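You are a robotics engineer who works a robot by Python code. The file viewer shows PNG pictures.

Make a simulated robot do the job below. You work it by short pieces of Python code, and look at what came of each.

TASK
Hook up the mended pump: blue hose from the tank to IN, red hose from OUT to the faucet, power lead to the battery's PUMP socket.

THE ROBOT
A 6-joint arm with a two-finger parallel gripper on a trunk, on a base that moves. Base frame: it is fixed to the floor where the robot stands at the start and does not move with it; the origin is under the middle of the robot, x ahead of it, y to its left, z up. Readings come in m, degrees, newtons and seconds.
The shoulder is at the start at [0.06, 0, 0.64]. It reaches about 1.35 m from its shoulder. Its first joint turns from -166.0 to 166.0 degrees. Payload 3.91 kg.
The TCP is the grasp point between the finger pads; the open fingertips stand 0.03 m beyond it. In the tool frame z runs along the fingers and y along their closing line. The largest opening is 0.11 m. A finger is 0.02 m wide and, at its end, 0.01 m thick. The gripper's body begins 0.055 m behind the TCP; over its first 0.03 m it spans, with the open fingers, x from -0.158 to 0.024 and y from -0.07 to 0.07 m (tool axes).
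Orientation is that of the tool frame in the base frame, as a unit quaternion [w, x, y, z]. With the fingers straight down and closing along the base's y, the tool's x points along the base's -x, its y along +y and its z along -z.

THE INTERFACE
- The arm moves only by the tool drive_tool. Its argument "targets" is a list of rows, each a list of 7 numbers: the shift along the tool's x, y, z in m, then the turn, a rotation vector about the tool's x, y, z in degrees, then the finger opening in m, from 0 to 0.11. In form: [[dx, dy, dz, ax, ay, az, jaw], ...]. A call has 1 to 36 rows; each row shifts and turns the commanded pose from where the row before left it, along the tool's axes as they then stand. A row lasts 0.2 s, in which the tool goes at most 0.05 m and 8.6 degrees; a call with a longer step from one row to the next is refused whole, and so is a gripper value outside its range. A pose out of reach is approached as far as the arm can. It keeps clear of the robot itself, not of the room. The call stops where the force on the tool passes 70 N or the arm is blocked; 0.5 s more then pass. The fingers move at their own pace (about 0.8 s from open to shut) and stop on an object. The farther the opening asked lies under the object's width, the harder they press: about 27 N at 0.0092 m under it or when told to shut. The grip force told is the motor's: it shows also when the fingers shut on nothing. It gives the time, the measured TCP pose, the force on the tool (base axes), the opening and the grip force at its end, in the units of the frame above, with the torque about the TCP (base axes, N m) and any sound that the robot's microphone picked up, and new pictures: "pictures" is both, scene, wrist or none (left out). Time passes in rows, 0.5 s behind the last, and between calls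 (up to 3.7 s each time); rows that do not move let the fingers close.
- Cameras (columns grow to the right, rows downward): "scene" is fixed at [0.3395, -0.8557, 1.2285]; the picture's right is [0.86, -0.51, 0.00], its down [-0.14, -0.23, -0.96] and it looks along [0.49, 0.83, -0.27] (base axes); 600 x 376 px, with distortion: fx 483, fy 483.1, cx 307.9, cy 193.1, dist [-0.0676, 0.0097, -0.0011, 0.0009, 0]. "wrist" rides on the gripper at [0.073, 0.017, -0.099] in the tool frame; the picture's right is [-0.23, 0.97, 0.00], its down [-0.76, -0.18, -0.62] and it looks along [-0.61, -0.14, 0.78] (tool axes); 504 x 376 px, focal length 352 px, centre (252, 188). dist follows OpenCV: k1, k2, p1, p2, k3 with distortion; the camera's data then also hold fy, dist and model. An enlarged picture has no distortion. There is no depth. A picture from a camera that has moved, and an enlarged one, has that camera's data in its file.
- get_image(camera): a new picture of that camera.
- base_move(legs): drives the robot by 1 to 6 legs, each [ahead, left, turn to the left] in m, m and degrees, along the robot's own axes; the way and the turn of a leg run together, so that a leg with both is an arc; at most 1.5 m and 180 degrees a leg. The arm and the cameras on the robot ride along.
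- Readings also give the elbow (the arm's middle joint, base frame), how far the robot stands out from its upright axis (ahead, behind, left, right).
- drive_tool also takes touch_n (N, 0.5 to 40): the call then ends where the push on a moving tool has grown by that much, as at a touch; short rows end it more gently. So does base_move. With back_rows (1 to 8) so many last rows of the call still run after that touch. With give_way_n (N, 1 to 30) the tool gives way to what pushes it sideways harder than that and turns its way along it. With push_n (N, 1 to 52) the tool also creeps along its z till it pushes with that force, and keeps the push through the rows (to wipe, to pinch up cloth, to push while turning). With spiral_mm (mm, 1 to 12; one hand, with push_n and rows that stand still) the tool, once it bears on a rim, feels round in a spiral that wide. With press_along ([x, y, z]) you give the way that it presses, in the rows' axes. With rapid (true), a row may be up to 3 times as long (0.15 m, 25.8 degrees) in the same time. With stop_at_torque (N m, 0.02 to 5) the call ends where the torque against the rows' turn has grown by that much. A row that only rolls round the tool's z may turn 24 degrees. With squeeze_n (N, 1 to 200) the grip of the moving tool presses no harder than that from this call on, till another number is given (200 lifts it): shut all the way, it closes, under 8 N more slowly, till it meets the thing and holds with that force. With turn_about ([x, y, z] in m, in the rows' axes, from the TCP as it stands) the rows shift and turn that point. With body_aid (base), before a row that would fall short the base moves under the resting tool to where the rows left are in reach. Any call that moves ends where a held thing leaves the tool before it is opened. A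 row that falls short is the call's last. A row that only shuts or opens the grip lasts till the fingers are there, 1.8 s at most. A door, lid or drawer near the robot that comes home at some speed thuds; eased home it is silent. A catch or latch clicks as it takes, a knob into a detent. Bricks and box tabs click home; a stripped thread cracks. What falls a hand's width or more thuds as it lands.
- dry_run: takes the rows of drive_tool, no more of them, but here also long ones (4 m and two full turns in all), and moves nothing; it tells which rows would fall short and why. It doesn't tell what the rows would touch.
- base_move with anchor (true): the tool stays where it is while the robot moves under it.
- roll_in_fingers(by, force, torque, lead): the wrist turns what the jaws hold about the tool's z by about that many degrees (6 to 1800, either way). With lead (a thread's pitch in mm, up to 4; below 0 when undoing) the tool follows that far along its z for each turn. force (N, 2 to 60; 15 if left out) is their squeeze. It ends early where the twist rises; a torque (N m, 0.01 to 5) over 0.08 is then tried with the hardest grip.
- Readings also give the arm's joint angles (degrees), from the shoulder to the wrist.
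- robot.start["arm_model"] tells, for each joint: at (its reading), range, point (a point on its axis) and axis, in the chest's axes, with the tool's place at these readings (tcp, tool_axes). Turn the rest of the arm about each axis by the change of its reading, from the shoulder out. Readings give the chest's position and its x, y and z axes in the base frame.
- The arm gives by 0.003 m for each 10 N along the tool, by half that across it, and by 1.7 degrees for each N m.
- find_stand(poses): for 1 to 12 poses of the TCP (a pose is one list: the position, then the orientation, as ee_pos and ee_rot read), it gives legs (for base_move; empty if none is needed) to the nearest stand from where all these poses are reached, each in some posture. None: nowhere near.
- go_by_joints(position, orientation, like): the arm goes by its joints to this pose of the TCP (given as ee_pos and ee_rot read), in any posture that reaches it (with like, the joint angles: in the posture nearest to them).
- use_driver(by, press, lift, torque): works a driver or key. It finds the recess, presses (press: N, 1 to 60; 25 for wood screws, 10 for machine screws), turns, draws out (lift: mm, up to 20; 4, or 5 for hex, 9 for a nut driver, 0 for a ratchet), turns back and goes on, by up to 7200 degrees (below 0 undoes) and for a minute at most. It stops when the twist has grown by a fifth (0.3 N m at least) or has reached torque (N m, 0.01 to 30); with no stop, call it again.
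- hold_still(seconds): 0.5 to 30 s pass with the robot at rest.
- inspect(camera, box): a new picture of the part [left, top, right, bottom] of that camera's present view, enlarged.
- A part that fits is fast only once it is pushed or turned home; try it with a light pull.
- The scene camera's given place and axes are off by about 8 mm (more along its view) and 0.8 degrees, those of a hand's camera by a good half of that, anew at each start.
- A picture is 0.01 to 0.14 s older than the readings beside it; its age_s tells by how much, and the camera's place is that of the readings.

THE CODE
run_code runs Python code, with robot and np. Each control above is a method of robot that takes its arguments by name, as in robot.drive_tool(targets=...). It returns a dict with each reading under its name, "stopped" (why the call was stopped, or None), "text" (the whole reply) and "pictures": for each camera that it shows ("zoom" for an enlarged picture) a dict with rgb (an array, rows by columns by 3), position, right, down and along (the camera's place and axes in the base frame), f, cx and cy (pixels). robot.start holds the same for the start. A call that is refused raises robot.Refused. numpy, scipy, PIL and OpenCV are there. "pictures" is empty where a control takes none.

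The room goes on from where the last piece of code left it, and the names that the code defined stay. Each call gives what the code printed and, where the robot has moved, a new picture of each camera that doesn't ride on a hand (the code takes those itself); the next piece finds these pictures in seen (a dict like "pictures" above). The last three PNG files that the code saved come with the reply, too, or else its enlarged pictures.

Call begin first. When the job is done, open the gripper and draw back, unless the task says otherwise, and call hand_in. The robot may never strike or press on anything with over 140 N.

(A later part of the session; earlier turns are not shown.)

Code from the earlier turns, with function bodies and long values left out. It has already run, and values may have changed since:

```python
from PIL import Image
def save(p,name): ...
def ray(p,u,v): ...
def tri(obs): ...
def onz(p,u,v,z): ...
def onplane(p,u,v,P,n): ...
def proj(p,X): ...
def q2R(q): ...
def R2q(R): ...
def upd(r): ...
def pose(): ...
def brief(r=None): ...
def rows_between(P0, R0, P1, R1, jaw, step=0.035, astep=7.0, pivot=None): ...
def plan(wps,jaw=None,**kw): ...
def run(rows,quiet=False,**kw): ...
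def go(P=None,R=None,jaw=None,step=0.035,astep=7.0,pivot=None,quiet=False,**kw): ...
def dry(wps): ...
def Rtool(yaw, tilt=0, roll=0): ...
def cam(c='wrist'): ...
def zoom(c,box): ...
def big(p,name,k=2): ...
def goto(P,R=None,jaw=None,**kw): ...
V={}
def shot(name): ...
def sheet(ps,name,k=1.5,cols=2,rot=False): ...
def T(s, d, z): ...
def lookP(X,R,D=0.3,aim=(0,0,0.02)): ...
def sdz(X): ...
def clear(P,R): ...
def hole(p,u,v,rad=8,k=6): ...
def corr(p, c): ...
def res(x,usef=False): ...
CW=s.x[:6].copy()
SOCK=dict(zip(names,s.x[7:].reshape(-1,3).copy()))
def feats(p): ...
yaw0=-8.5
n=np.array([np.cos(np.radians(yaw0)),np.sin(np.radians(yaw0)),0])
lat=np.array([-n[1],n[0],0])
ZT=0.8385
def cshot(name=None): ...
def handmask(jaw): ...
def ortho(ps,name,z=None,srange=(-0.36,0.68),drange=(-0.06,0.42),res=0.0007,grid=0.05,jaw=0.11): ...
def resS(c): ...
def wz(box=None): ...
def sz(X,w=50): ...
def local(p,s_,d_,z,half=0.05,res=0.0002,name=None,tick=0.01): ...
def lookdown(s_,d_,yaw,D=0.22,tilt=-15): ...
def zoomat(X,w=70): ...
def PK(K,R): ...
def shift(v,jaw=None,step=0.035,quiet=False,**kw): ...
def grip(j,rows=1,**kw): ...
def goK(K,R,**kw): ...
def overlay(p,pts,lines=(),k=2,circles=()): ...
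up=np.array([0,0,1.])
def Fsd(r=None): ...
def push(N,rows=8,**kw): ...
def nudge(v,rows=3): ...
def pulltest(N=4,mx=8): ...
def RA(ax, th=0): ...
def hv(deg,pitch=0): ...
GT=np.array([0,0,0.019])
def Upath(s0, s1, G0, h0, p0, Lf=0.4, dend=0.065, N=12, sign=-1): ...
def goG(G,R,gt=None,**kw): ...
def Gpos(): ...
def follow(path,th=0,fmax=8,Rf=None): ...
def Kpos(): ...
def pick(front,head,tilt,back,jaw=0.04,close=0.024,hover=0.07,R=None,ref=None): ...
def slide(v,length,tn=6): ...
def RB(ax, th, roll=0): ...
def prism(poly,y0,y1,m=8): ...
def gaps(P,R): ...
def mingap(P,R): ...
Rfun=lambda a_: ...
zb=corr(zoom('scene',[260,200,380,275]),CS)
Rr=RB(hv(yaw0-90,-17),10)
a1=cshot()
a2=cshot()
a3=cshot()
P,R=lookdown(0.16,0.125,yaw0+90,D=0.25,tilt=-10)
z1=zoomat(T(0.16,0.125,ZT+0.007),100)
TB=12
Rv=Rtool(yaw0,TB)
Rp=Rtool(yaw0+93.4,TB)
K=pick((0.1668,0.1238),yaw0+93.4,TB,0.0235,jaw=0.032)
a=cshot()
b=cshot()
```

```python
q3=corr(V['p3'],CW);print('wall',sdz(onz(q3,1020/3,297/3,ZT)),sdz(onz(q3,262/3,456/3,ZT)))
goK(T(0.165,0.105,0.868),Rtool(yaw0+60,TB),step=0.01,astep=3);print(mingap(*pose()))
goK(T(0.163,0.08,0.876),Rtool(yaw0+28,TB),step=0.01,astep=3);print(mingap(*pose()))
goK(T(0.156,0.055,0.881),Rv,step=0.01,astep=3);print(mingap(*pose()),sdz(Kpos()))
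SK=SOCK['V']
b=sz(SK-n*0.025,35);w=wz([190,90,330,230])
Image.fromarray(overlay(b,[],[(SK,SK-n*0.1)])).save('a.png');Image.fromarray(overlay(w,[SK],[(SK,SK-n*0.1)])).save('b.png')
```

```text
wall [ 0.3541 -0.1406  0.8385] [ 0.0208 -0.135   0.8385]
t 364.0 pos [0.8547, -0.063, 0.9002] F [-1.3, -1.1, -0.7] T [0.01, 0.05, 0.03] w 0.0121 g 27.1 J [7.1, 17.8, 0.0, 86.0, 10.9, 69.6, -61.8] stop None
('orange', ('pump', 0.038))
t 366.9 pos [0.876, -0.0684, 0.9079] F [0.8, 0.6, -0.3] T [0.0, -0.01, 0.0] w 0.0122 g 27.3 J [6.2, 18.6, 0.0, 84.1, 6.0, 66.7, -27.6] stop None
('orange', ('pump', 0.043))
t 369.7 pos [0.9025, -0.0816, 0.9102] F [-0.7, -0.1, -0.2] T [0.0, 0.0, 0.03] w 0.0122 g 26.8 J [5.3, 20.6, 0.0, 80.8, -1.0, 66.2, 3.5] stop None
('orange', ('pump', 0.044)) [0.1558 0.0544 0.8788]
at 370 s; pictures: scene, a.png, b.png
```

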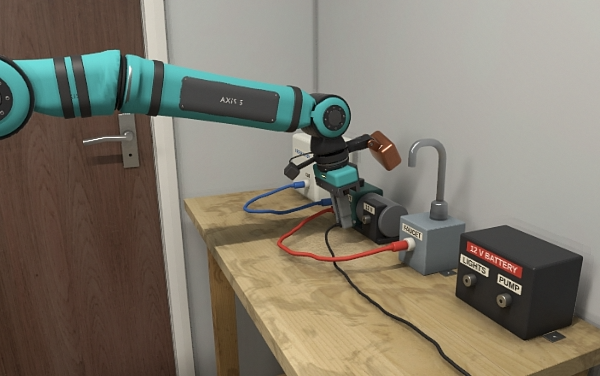

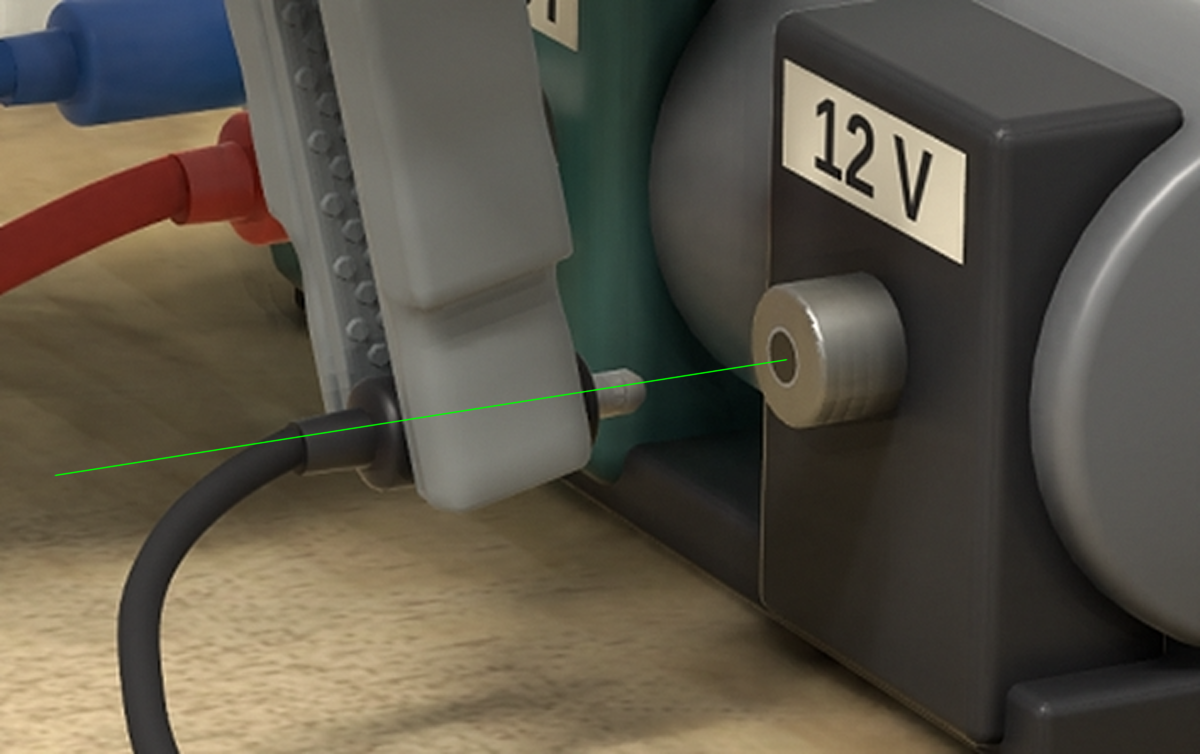

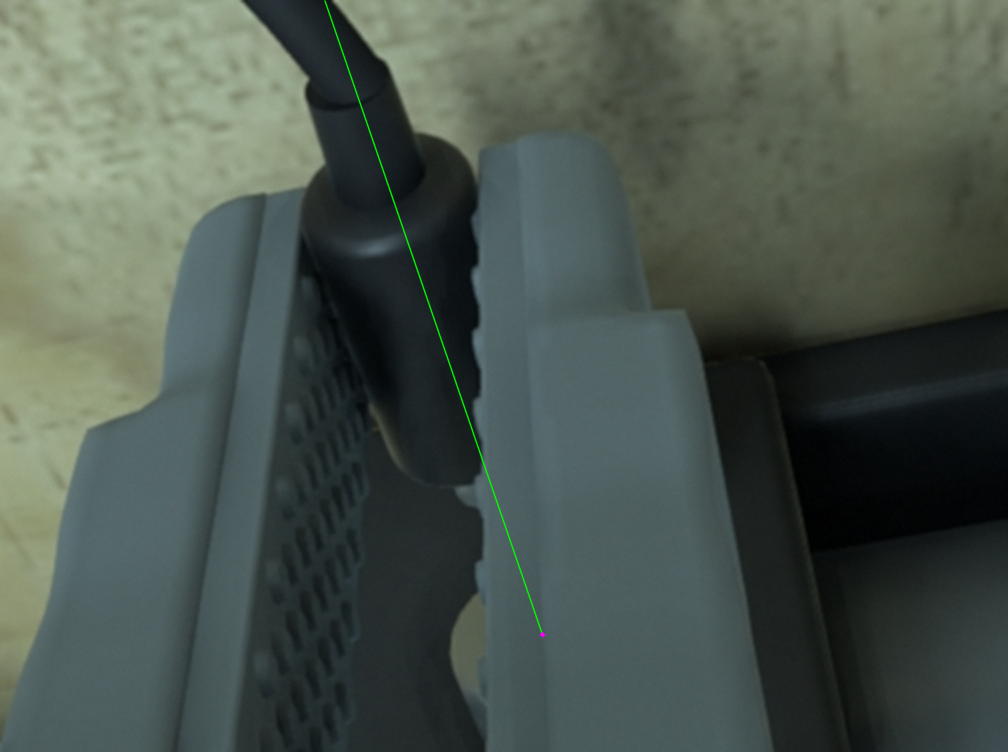

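```python
shift(up*0.001+n*0.018,step=0.004,touch_n=5);print(sdz(Kpos()))
hV=onplane(b,782/2,357/2,SK,lat)
b=sz(SK-n*0.02,30);w=wz([190,90,330,230])
cs=[(SK,n,0.009,(255,0,0))]
sheet([overlay(b,[],[(hV,hV-n*0.1)]),overlay(w,[SK],[(SK,SK-n*0.1)],circles=cs)],'a.png',0.85)
```

```text
t 371.8 pos [0.921, -0.0852, 0.9128] F [-0.5, -0.3, 0.0] T [0.01, 0.02, 0.02] w 0.0122 g 26.7 J [5.5, 22.5, 0.0, 77.8, -1.0, 67.3, 3.3] stop None
[0.1549 0.0356 0.8814]
at 372 s; pictures: scene
```

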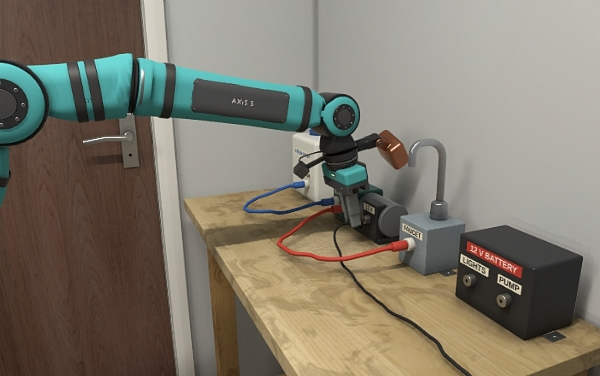

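```python
Image.fromarray(overlay(b,[],[(hV,hV-n*0.1)])).save('b.png');Image.fromarray(overlay(w,[SK],[(SK,SK-n*0.1)],circles=cs)).save('c.png')
```

```text
at 372 s; pictures: b.png, c.png
```

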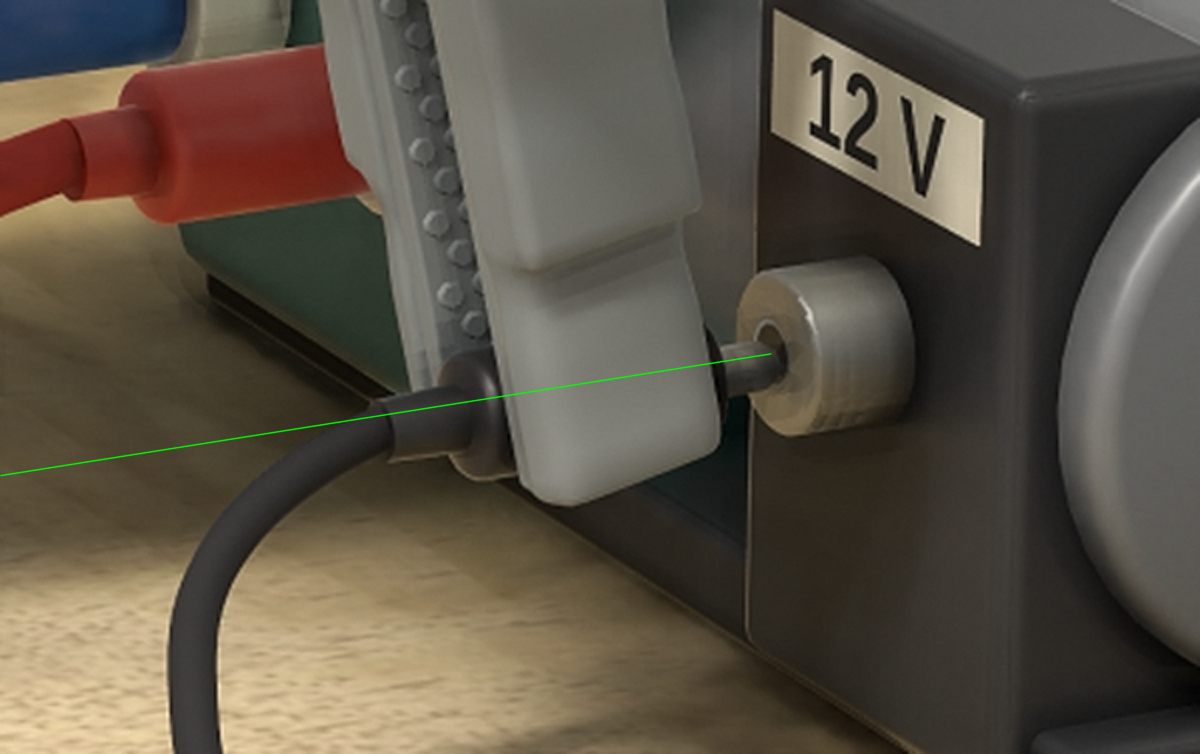

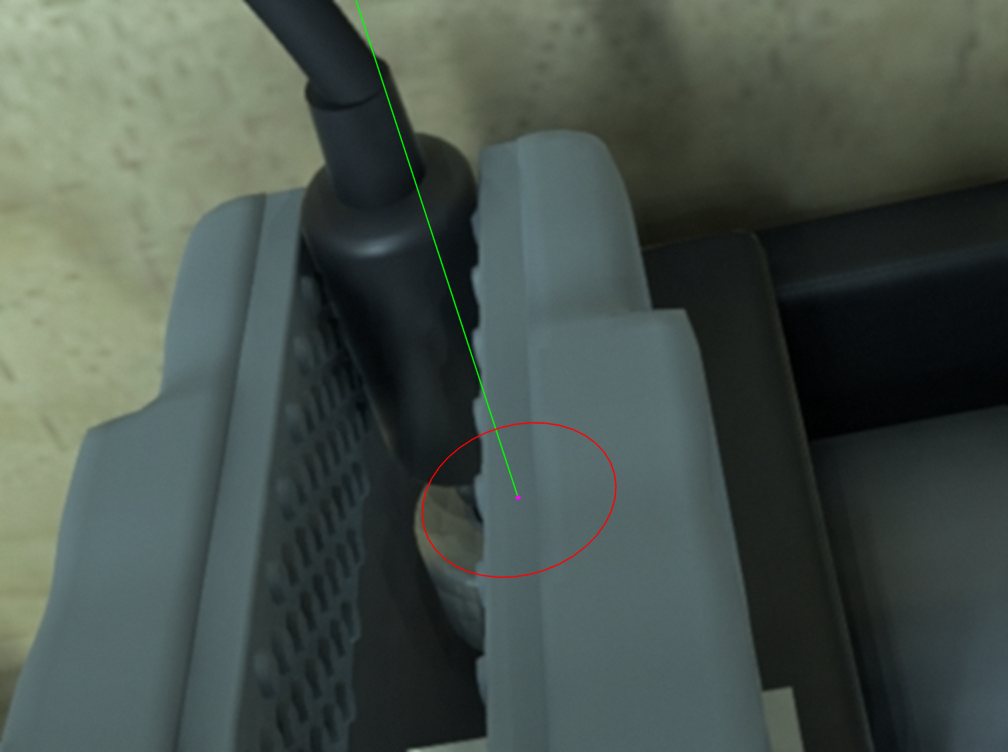

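```python
nudge(lat*0.0013+up*0.0006)
b=sz(SK-n*0.02,30);w=wz([190,90,330,230])
Image.fromarray(overlay(b,[],[(hV,hV-n*0.1)])[200:560,300:1000]).save('b.png');Image.fromarray(overlay(w,[SK],[(SK,SK-n*0.1)],circles=cs)[50:700,250:700]).save('c.png')
```

```text
K [0.1567 0.0349 0.8812] F [-0.4361  0.0764 -0.03  ] [] None
at 373 s; pictures: scene, b.png, c.png
```

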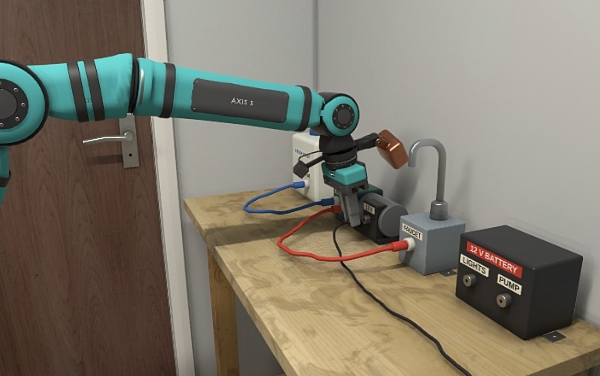

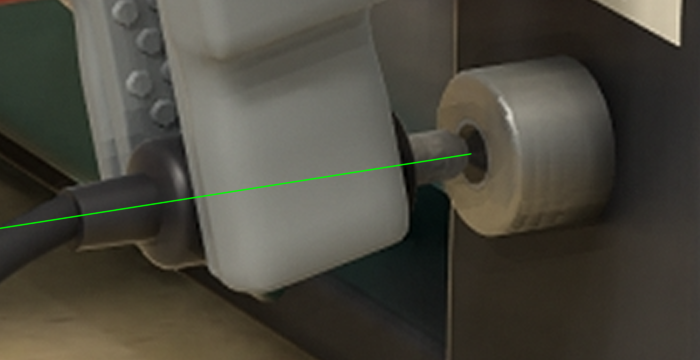

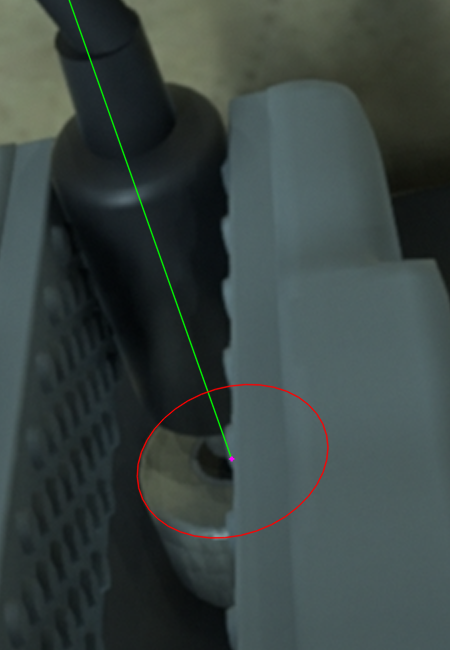

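```python
slide(-lat*0.0006+up*0.0001,0.012,tn=5)
b=sz(SK-n*0.02,30)
Image.fromarray(overlay(b,[],[(hV,hV-n*0.1)])[150:600,300:1050]).save('b.png')
```

```text
touch [0.1568 0.0355 0.8816] [-0.7764 -0.2171 -1.8   ] []
at 374 s; pictures: scene, b.png
```

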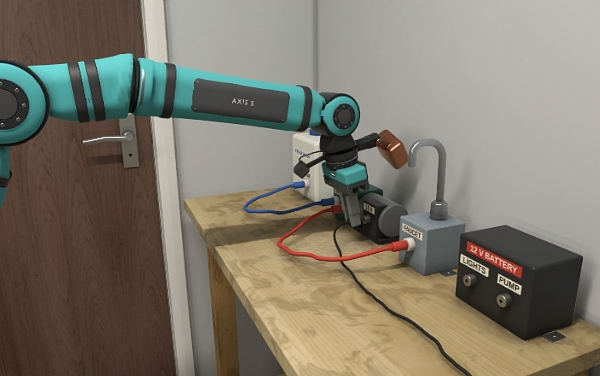

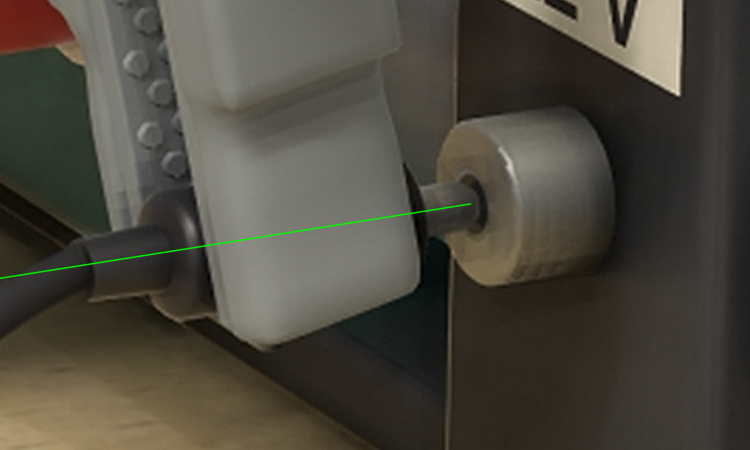

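```python
def creep(N=8,fmax=9,step=0.001):
    for i in range(N):
        F=Fsd();c=np.clip(np.array([F[0],F[2]+0.3])*0.00015,-0.0005,0.0005)
        r=nudge(n*step+lat*c[0]+up*c[1])
        if Fsd()[1]>fmax or 'heard' in r['text']: break
creep(8)
b=sz(SK-n*0.02,30)
Image.fromarray(overlay(b,[],[(hV,hV-n*0.1)])[150:600,300:1050]).save('b.png')
```

```text
K [0.1568 0.0355 0.8815] F [-1.0747  0.4258  0.14  ] [] None
K [0.1551 0.0342 0.8803] F [ 0.6446  1.5726 -0.83  ] [] None
K [0.1552 0.0337 0.8802] F [ 1.5239  2.7252 -0.05  ] [] None
K [0.1557 0.0324 0.8811] F [ 1.5513  4.8425 -0.47  ] [] None
K [0.1561 0.0303 0.8811] F [ 0.162   6.0201 -0.53  ] [] None
K [0.1566 0.0313 0.8808] F [-1.2691  7.7475 -0.86  ] [] None
K [0.1566 0.0308 0.8808] F [-1.0914  8.9267  0.93  ] [] None
K [0.1555 0.0287 0.8813] F [-0.6828  8.4924 -0.92  ] [] None
at 381 s; pictures: scene, b.png
```

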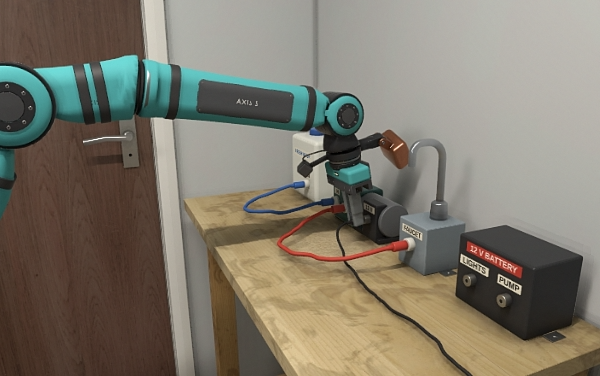

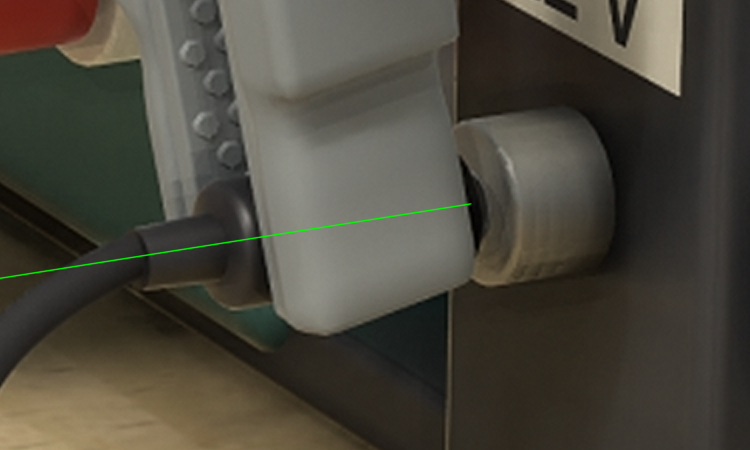

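```python
r=push(18)
b=sz(SK-n*0.02,30);w=wz([190,90,330,230])
Image.fromarray(overlay(b,[],[(hV,hV-n*0.1)])[150:600,300:1050]).save('b.png');big(w,'c.png',1.3)
```

```text
['t: 382.9', 'ft_force: [-18.2, 0.2, -2.5]', 'mean force: [-10.21, 1.27, -1.55]', 'wrist_torque: [0.04, 0.46, -0.01]', 'width: 0.0121', 'gripper_force: 27.1', 'heard: snap']
K [0.1556 0.0254 0.8809] F [-0.2531 10.2856 -1.55  ]
at 383 s; pictures: scene, b.png, c.png
```

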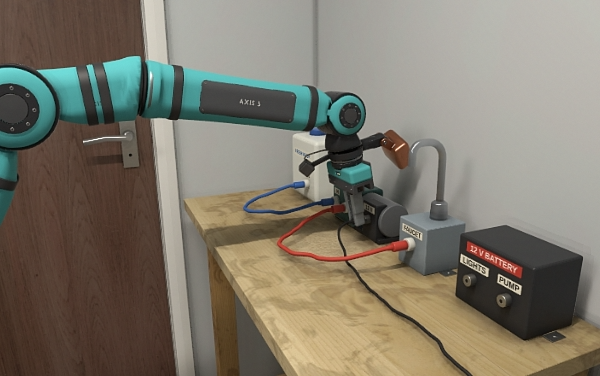

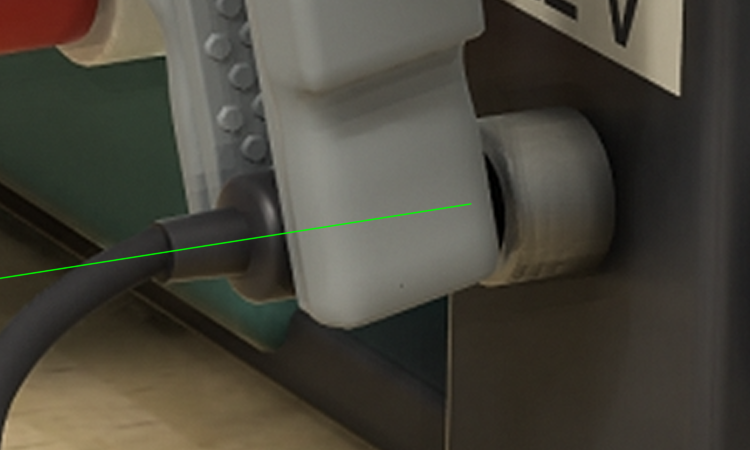

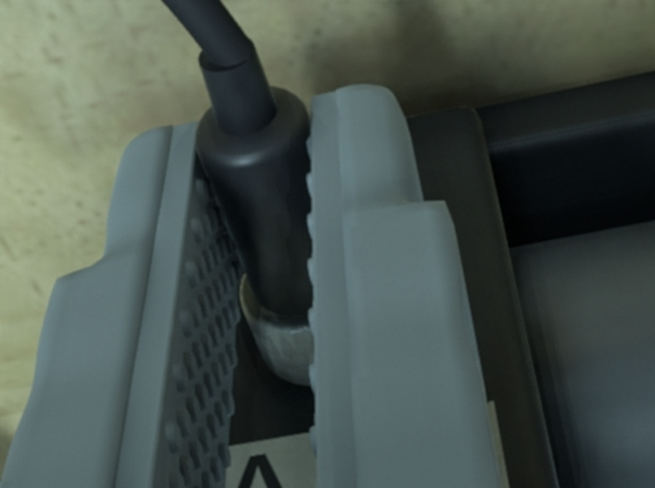

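```python
def pulltest2(N=1.5,mx=16):
    for i in range(mx):
        nudge(-n*(0.0008 if Fsd()[1]>6 else 0.0004))
        if Fsd()[1]<-N: return True
    return False
ok=pulltest2();print(ok)
if ok:
    nudge(n*0.0008);grip(0.028)
    shift(-n*0.012+up*0.05,step=0.01)
    shift(-n*0.1+up*0.06,step=0.02)
    go(T(0.1,0.26,1.06),Rtool(yaw0,0),jaw=0.11)
    big(sz(SK-n*0.02,30),'b.png',1.3)
```

```text
K [0.1556 0.0254 0.8808] F [-1.3014 14.7294 -2.07  ] [] None
K [0.1556 0.0255 0.8808] F [-2.2692 15.4543 -1.77  ] [] None
K [0.1557 0.0254 0.8807] F [-1.5134 10.532  -1.42  ] [] None
K [0.1557 0.0254 0.8807] F [-1.6458  6.9531 -1.65  ] [] None
K [0.1557 0.0253 0.8806] F [-2.6796  3.4518 -1.1   ] [] None
K [0.1557 0.0254 0.8805] F [-3.8234 -0.3287 -0.63  ] [] None
K [0.1554 0.0252 0.8808] F [-2.8591 -5.7659 -0.12  ] [] None
True
K [0.1554 0.0252 0.881 ] F [-2.9105 -1.9719 -0.72  ] [] None
t 390.7 pos [0.9315, -0.0824, 0.9121] F [-1.3, -0.3, -0.4] T [-0.03, 0.01, 0.02] w 0.0285 g 0.2 J [5.2, 23.5, 0.0, 76.2, -1.2, 67.8, 3.8] stop None
t 392.4 pos [0.9182, -0.0825, 0.9632] F [0.3, 0.3, -0.7] T [-0.02, 0.01, 0.0] w 0.0285 g 0.1 J [5.2, 22.0, 0.0, 73.4, -1.1, 72.2, 3.8] stop None
t 394.2 pos [0.8214, -0.0675, 1.0244] F [0.3, 0.1, -0.1] T [0.03, -0.01, 0.0] w 0.0285 g 0.1 J [4.7, 11.9, 0.0, 81.2, -1.2, 74.5, 4.2] stop None
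t 395.6 pos [0.6862, -0.1063, 1.0604] F [-0.1, -0.4, -0.4] T [-0.02, -0.01, 0.03] w 0.1094 g 0.0 J [9.8, 3.7, 0.0, 86.9, 0.4, 89.4, -1.1] stop None
at 396 s; pictures: scene, b.png
```

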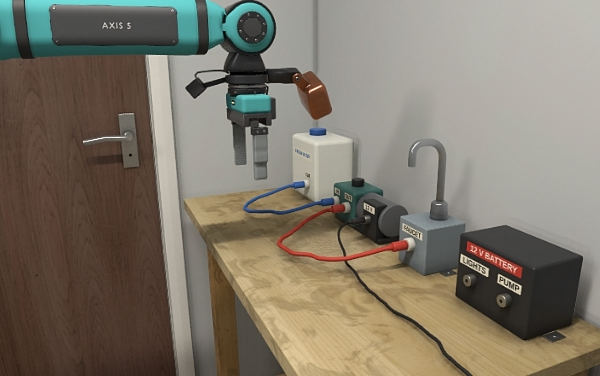

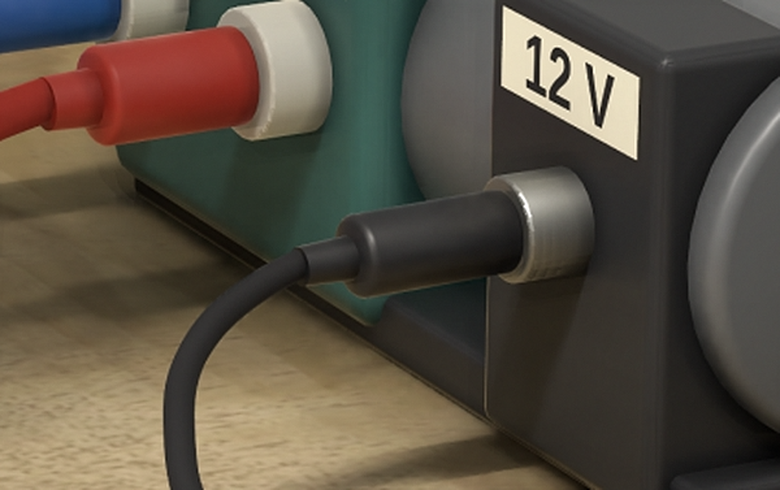

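```python
X=T(-0.37,0.12,0.82)
R1=Rtool(yaw0-10,5);P1=lookP(X,R1,0.3,aim=(0.015,0,0.02));print(sdz(P1),mingap(P1,R1))
R2=Rtool(yaw0-90,-15);P2=lookP(X,R2,0.26,aim=(0.015,0,0.02));print(sdz(P2),mingap(P2,R2))
go(T(-0.3,0.27,1.04),R1);go(P1,R1);a1=cshot();big(a1,'a.png',1.5)
```

```text
[-0.3366  0.1871  0.9828] ('orange', ('bat', 0.114))
[-0.3658  0.1039  0.9586] ('body', ('bat', 0.113))
t 398.7 pos [0.6209, -0.501, 1.0396] F [-1.0, 0.3, 0.3] T [0.04, -0.01, -0.02] w 0.1094 g 0.0 J [42.5, 13.5, 0.0, 77.0, 2.2, 84.7, -24.5] stop None
t 399.8 pos [0.6943, -0.5475, 0.9854] F [-0.8, -0.1, 0.4] T [0.0, 0.01, 0.02] w 0.1094 g 0.0 J [41.3, 22.2, 0.0, 70.4, 1.5, 82.5, -22.7] stop None
at 400 s; pictures: scene, a.png
```

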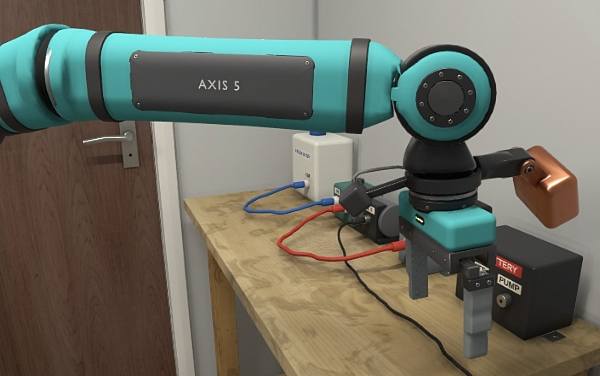

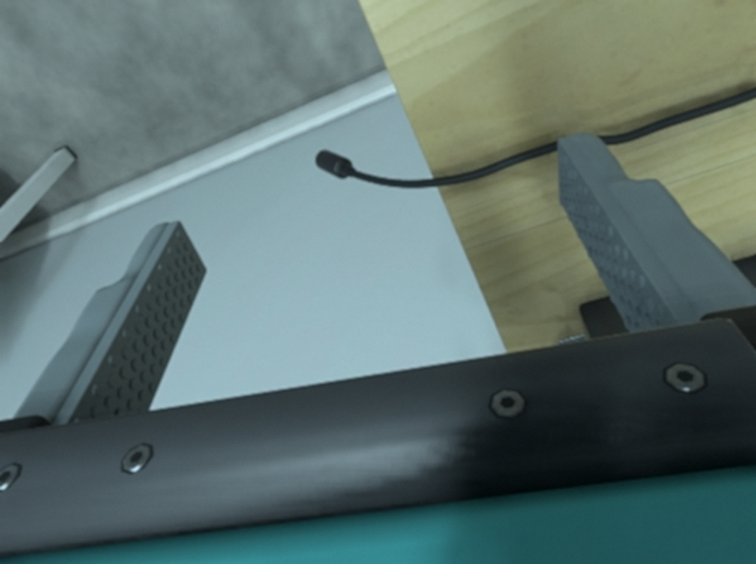

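```python
X=T(-0.41,0.12,0.775)
R1=Rtool(yaw0,20);P1=lookP(X,R1,0.27,aim=(0.015,0,0.02));print(sdz(P1),mingap(P1,R1))
go(T(-0.42,0.22,0.98),R1);go(P1,R1);a1=cshot();w1=zoomat(X,90);big(w1,'a.png',2)
R2=Rtool(yaw0-90,-30);P2=lookP(X,R2,0.27,aim=(0.015,0,0.02));print(sdz(P2),mingap(P2,R2))
dry([(T(-0.43,0.2,0.97),Rtool(yaw0-40,0)),(P2,R2)]);
```

```text
[-0.3926  0.2101  0.893 ] ('body', ('table', 0.096))
t 401.5 pos [0.6493, -0.6264, 0.9774] F [-0.9, 0.5, -0.5] T [-0.02, 0.02, 0.02] w 0.1094 g 0.2 J [49.9, 20.7, 0.0, 74.5, 14.1, 69.8, -44.5] stop None
t 402.9 pos [0.6647, -0.5994, 0.8934] F [1.3, 0.1, 0.5] T [-0.03, 0.0, 0.01] w 0.1094 g 0.1 J [47.8, 20.3, 0.0, 84.0, 14.6, 60.5, -44.7] stop None
[-0.4425  0.1026  0.9199] ('body', ('wall', 0.168))
would fall short: row 4 (row 4: joint 5 at its end (1 is at the shoulder); short by 0.007 m and 4.0 degrees; no clear posture reaches the last pose from here; it does with the base 0.0 m ahead and -0.1 to the left; it does with the tool turned by [-4.0, -26.0, -15.0] degrees about the base axes; with body_aid the robot looks for a place from which the rows are in reach)
at 403 s; pictures: scene, a.png
```

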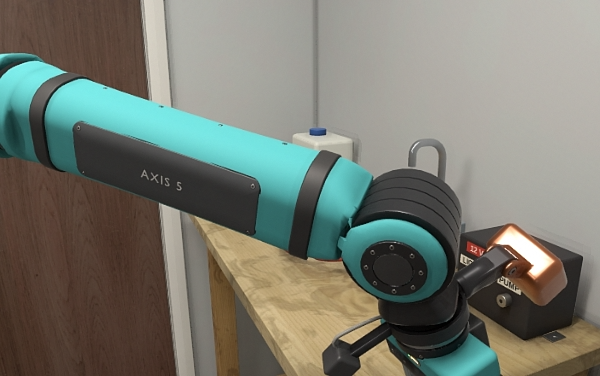

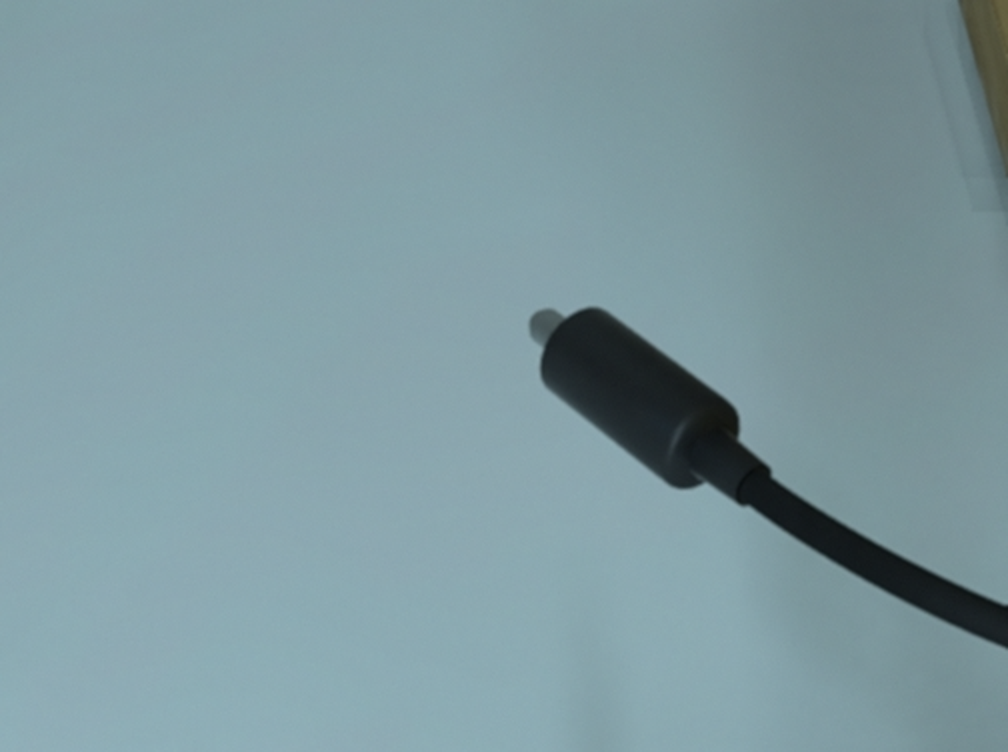

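```python
R2=Rtool(yaw0-90,-17);P2=lookP(X,R2,0.27,aim=(0.03,0,0.02));print(sdz(P2),mingap(P2,R2))
r=dry([(T(-0.43,0.2,0.95),Rtool(yaw0-40,0)),(P2,R2)])
go(T(-0.43,0.2,0.95),Rtool(yaw0-40,0));go(P2,R2);w2=zoomat(X,90);big(w2,'b.png',2)
```

```text
[-0.4375  0.101   0.9262] ('cam', ('bat', 0.159))
every row is in reach
t 405.0 pos [0.6685, -0.6399, 0.9504] F [-0.1, 0.5, 0.7] T [-0.01, 0.0, -0.01] w 0.1094 g 0.2 J [46.6, 29.2, 0.0, 62.9, 0.2, 87.7, 1.8] stop None
t 407.3 pos [0.7673, -0.6624, 0.928] F [0.1, -0.1, 0.1] T [0.02, 0.03, -0.04] w 0.1094 g 0.1 J [46.0, 46.2, 0.0, 36.5, 14.0, 107.0, 55.4] stop None
at 407 s; pictures: scene, b.png
```

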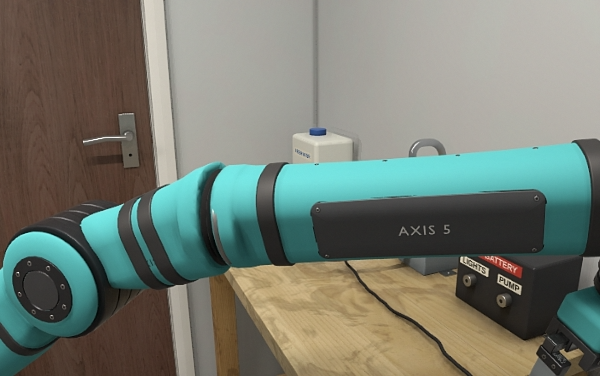

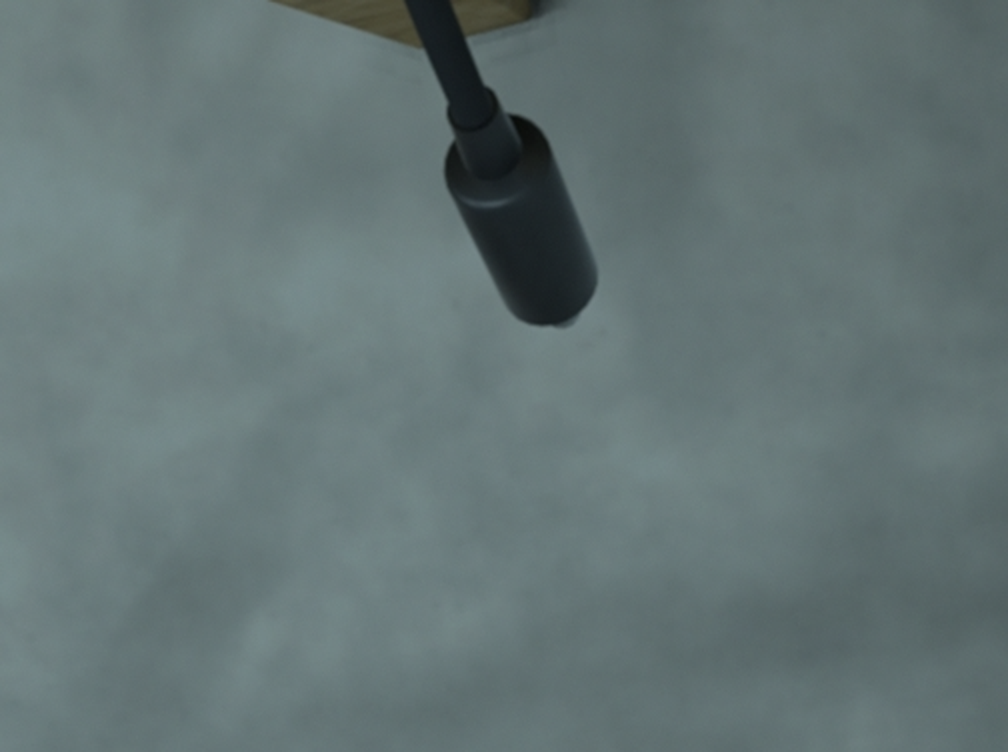

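```python
A2,e2=tri([(w1,574/2,348/2),(w2,553/2,287/2)]);A3,e3=tri([(w1,756/2,487/2),(w2,472/2,107/2)]);A4,e4=tri([(w1,704/2,445/2),(w2,497/2,157/2)])
print(sdz(A2),e2,sdz(A4),e4,sdz(A3),e3)
ax=(A2-A3)/np.linalg.norm(A2-A3);print(np.linalg.norm(A2-A3),np.degrees(np.arctan2(ax[1],ax[0])),np.degrees(np.arcsin(ax[2])))
for th in (22,28,34):
    Rg=RB(ax,th);Gg=A2-ax*0.0165;print(th,gaps(Gg-Rg@GT,Rg));Rf=RB(n,th);print(gaps(T(-0.2353,0.017,0.8863)-Rf@GT,Rf))
    dry([(Gg-Rg@GT-Rg[:,2]*0.06,Rg),(Gg-Rg@GT,Rg)])
```

```text
[-0.4007  0.1126  0.7649] [0.0007, 0.0007] [-0.384   0.1128  0.7878] [0.001, 0.001] [-0.3782  0.1131  0.7969] [0.0008, 0.0008]
0.03915538676752333 -97.25442332085882 -54.87393036888295
22 {'orange': ('wall', 0.184), 'brk': ('table', 0.143), 'body': ('table', 0.079), 'box': ('table', 0.124), 'wrist': ('table', 0.115), 'cam': ('table', 0.093)}
{'orange': ('wall', 0.035), 'brk': ('bat', 0.083), 'body': ('bat', 0.036), 'box': ('bat', 0.029), 'wrist': ('bat', 0.078), 'cam': ('table', 0.119)}
every row is in reach
28 {'orange': ('wall', 0.184), 'brk': ('table', 0.134), 'body': ('table', 0.072), 'box': ('table', 0.118), 'wrist': ('table', 0.106), 'cam': ('table', 0.084)}
{'orange': ('bat', 0.046), 'brk': ('bat', 0.089), 'body': ('bat', 0.043), 'box': ('bat', 0.036), 'wrist': ('bat', 0.085), 'cam': ('table', 0.107)}
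every row is in reach
34 {'orange': ('table', 0.184), 'brk': ('table', 0.126), 'body': ('table', 0.064), 'box': ('table', 0.111), 'wrist': ('table', 0.097), 'cam': ('table', 0.076)}
{'orange': ('bat', 0.052), 'brk': ('bat', 0.095), 'body': ('bat', 0.051), 'box': ('bat', 0.043), 'wrist': ('bat', 0.091), 'cam': ('table', 0.093)}
every row is in reach
at 407 s; pictures: scene
```

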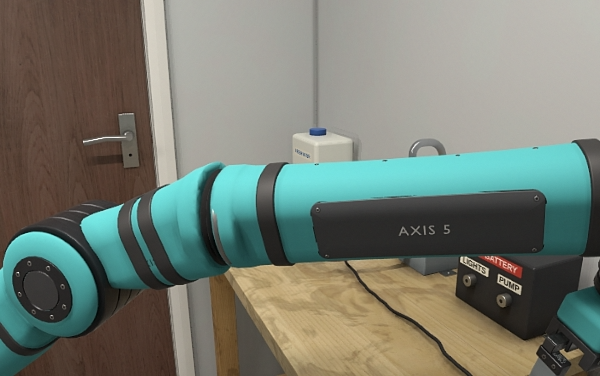

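```python
TH=24;REF=GT
Rg=RB(ax,TH);Gg=A2-ax*0.017
goG(Gg-Rg[:,2]*0.06,Rg,jaw=0.04,step=0.02,astep=5)
goG(Gg-Rg[:,2]*0.02,Rg,step=0.01);goG(Gg,Rg,step=0.005);print(sdz(Gpos()),sdz(Gg))
w=wz([170,70,350,250]);P,R=pose()
cs=[(A2,ax,0.0068,(255,255,0)),(A4,ax,0.0068,(255,255,0))]
Image.fromarray(overlay(w,[Gpos()],circles=cs)).save('a.png')
```

```text
t 408.7 pos [0.754, -0.653, 0.846] F [-0.5, 1.1, -0.7] T [0.0, -0.04, 0.0] w 0.0401 g 0.2 J [48.1, 46.5, 0.0, 46.8, 24.0, 105.9, 52.0] stop None
t 410.2 pos [0.7567, -0.6334, 0.8107] F [-0.6, 0.2, -0.3] T [0.03, -0.01, 0.01] w 0.0401 g 0.1 J [47.2, 45.2, 0.0, 53.0, 23.7, 101.8, 50.7] stop None
t 411.4 pos [0.7597, -0.6232, 0.7964] F [-0.1, 0.0, -0.4] T [-0.01, -0.01, 0.0] w 0.0401 g 0.0 J [46.7, 44.5, 0.0, 55.6, 23.7, 99.7, 50.4] stop None
[-0.3911  0.1124  0.7801] [-0.3909  0.1128  0.7788]
at 411 s; pictures: scene, a.png
```

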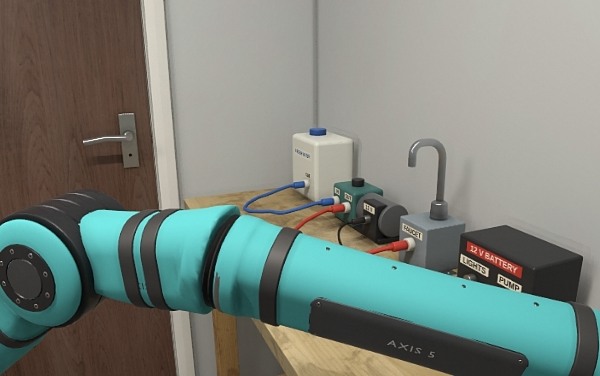

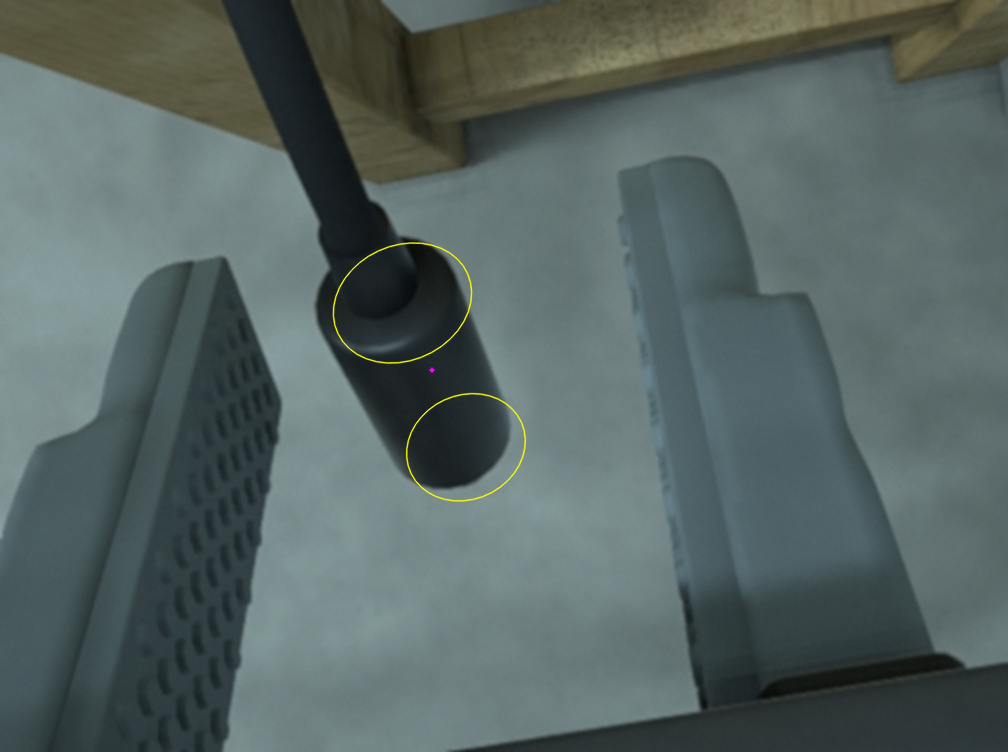

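```python
nudge(-ax*0.0006+Rg[:,2]*0.0005,1)
grip(0.022);grip(0.0,3)
wg=wz([190,90,330,230])
Rfun=lambda a_:RB(a_,TH)
path=[(T(-0.408,0.113,0.82),hv(yaw0-90,-28)),(T(-0.41,0.115,0.865),hv(yaw0-88,-5)),(T(-0.385,0.13,0.895),hv(yaw0-75,0)),(T(-0.34,0.135,0.90),hv(yaw0-55,0)),(T(-0.29,0.125,0.895),hv(yaw0-32,0))]
for G,a_ in path: print(mingap(G-Rfun(a_)@GT,Rfun(a_)))
follow(path,Rf=Rfun,fmax=4)
b=sz(Gpos(),30);sheet([wg,b,cam('scene'),cshot()],'a.png',1.3)
```

```text
K [-0.3894  0.1124  0.7801] F [-0.3706  0.4502 -1.3   ] [] None
t 412.7 pos [0.7597, -0.6227, 0.7961] F [0.1, 0.0, -0.3] T [-0.01, 0.01, 0.01] w 0.0219 g 0.0 J [46.7, 44.3, 0.0, 56.1, 23.8, 99.1, 50.1] stop None
t 413.7 pos [0.7598, -0.6232, 0.7964] F [0.2, 0.5, -0.3] T [0.02, 0.02, -0.02] w 0.0125 g 27.3 J [46.7, 44.4, 0.0, 55.9, 23.8, 99.3, 50.1] stop None
('body', ('table', 0.08))
('wrist', ('bat', 0.085))
('body', ('bat', 0.098))
('body', ('bat', 0.1))
('orange', ('bat', 0.07))
[-0.4077  0.1102  0.8206] F [ 0.4797  0.1728 -0.4   ] T [-0.01, -0.03, 0.04] w 0.0125 J7 55.2
[-0.4094  0.1176  0.8633] F [0.3217 0.5536 0.1   ] T [-0.02, 0.0, -0.01] w 0.0125 J7 62.0
[-0.385   0.1288  0.8949] F [ 0.4104 -0.0398  0.2   ] T [-0.01, -0.02, -0.02] w 0.0125 J7 52.9
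[-0.3414  0.1354  0.9013] F [-0.391  -0.7662 -0.6   ] T [0.02, 0.02, -0.02] w 0.0125 J7 31.9
[-0.289   0.1276  0.8935] F [-0.806  -0.0193  0.3   ] T [0.02, -0.03, -0.02] w 0.0125 J7 5.8
at 422 s; pictures: scene, a.png
```

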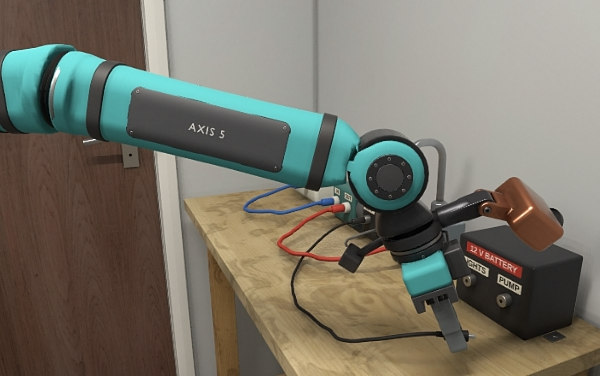

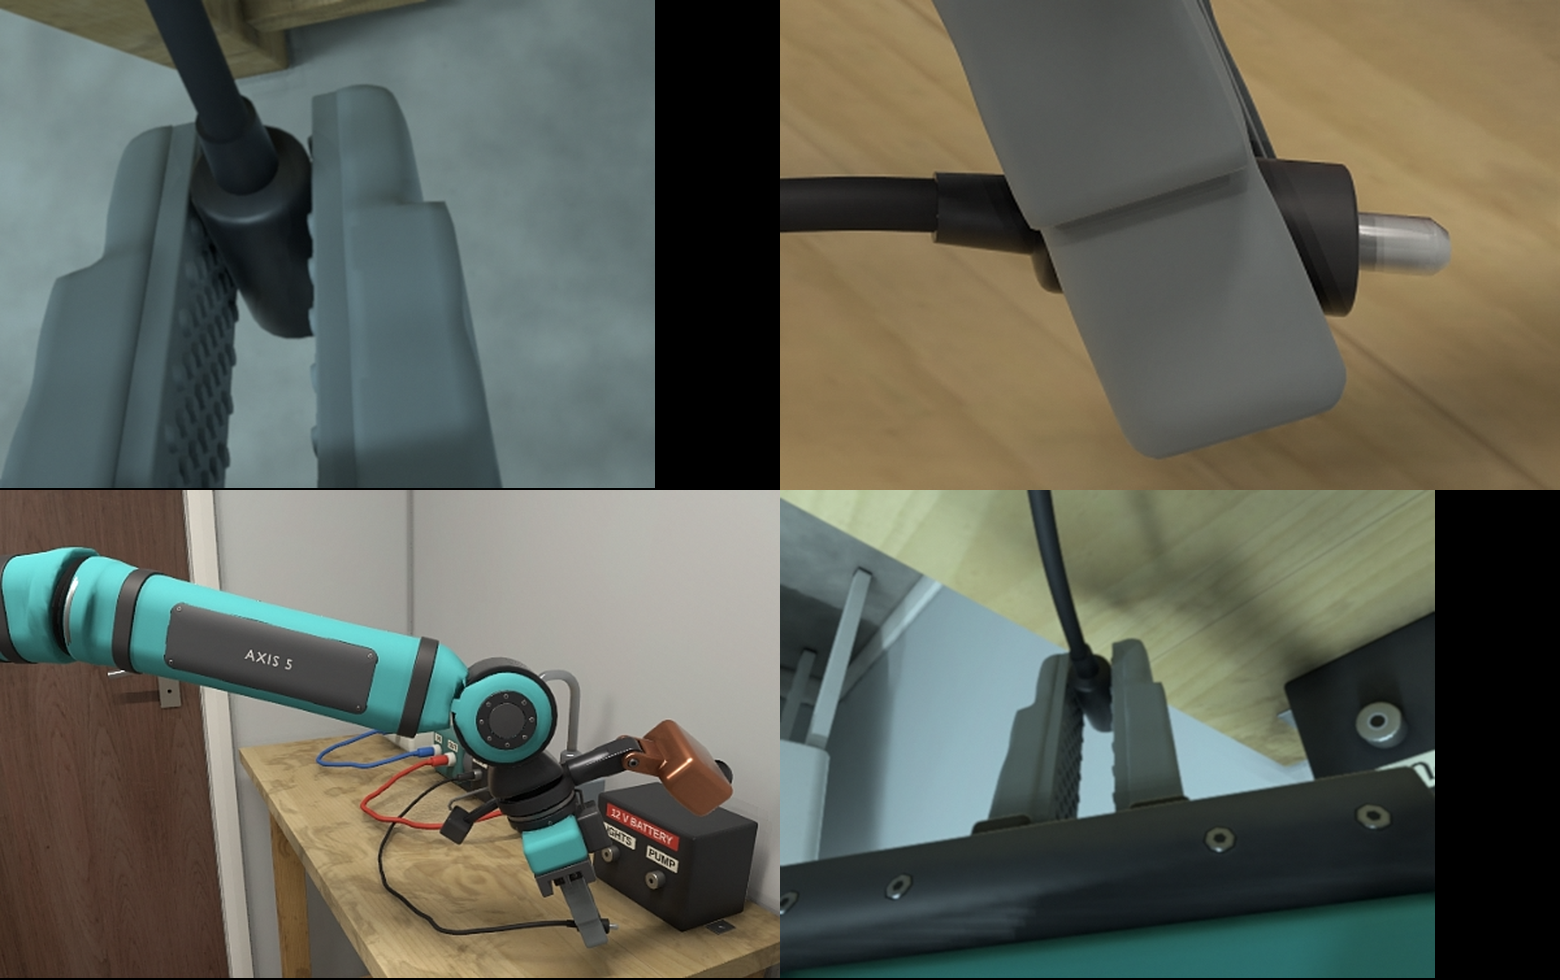

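```python
P,R=pose()
def intool(u,v,y=0): return R.T@(onplane(b,(u-780)/1.3,v/1.3,P+R[:,1]*y,R[:,1])-P)
tp,pb,se=intool(1450,246),intool(1358,242),intool(936,207);print(tp,pb,se)
print('finger',intool(1143,463,-0.015),intool(1352,398,-0.015))
d_=(tp-se)/np.linalg.norm(tp-se);print('th',np.degrees(np.arctan2(d_[2],-d_[0])),np.linalg.norm(tp-se))
print('front rel G',(pb-GT)@d_, (pb-GT)@np.cross(d_,[0,1,0]))
```

```text
[-0.0241  0.      0.0269] [-0.0164 -0.      0.0238] [ 0.019  -0.      0.0076]
finger [ 0.0088 -0.015   0.0299] [-0.0113 -0.015   0.0294]
th 24.197445049129055 0.04727985527896297
front rel G 0.016930388410991357 0.0023299996589234238
at 422 s; pictures: none, as the robot has not moved
```

```python
TIP=np.array([-0.0235,0,0.0275]);SK=SOCK['pump'];Rf=RB(n,TH)
follow([(T(-0.255,0.095,0.89),hv(yaw0-14,0))],Rf=Rfun,fmax=4)
goG(SK-n*0.035,Rf,gt=TIP,step=0.01,astep=3)
goG(SK-n*0.015,Rf,gt=TIP,step=0.005);REF=TIP;print(sdz(Kpos()),mingap(*pose()))
b=sz(SK-n*0.015,40);w=wz([190,90,330,230])
cs=[(SK,n,0.009,(255,0,0))]
Image.fromarray(overlay(b,[Kpos()],[(SK,SK-n*0.1)])).save('a.png');Image.fromarray(overlay(w,[SK],[(SK,SK-n*0.1)],circles=cs)).save('b.png')
```

```text
[-0.2545  0.095   0.8914] F [ 0.5286 -0.831   0.    ] T [0.01, -0.01, 0.05] w 0.0125 J7 -14.8
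t 425.7 pos [0.8302, -0.4658, 0.901] F [0.1, 0.3, 1.5] T [-0.04, -0.02, -0.01] w 0.0125 g 26.4 J [33.4, 23.0, 0.0, 79.7, 11.8, 55.6, -29.6] stop None
t 426.9 pos [0.8465, -0.4691, 0.9028] F [-0.2, 0.1, 0.0] T [0.03, -0.02, 0.01] w 0.0125 g 27.3 J [33.0, 24.6, 0.0, 77.1, 11.4, 56.6, -28.8] stop None
[-0.2358  0.0165  0.8871] ('orange', ('bat', 0.04))
at 427 s; pictures: scene, a.png, b.png
```

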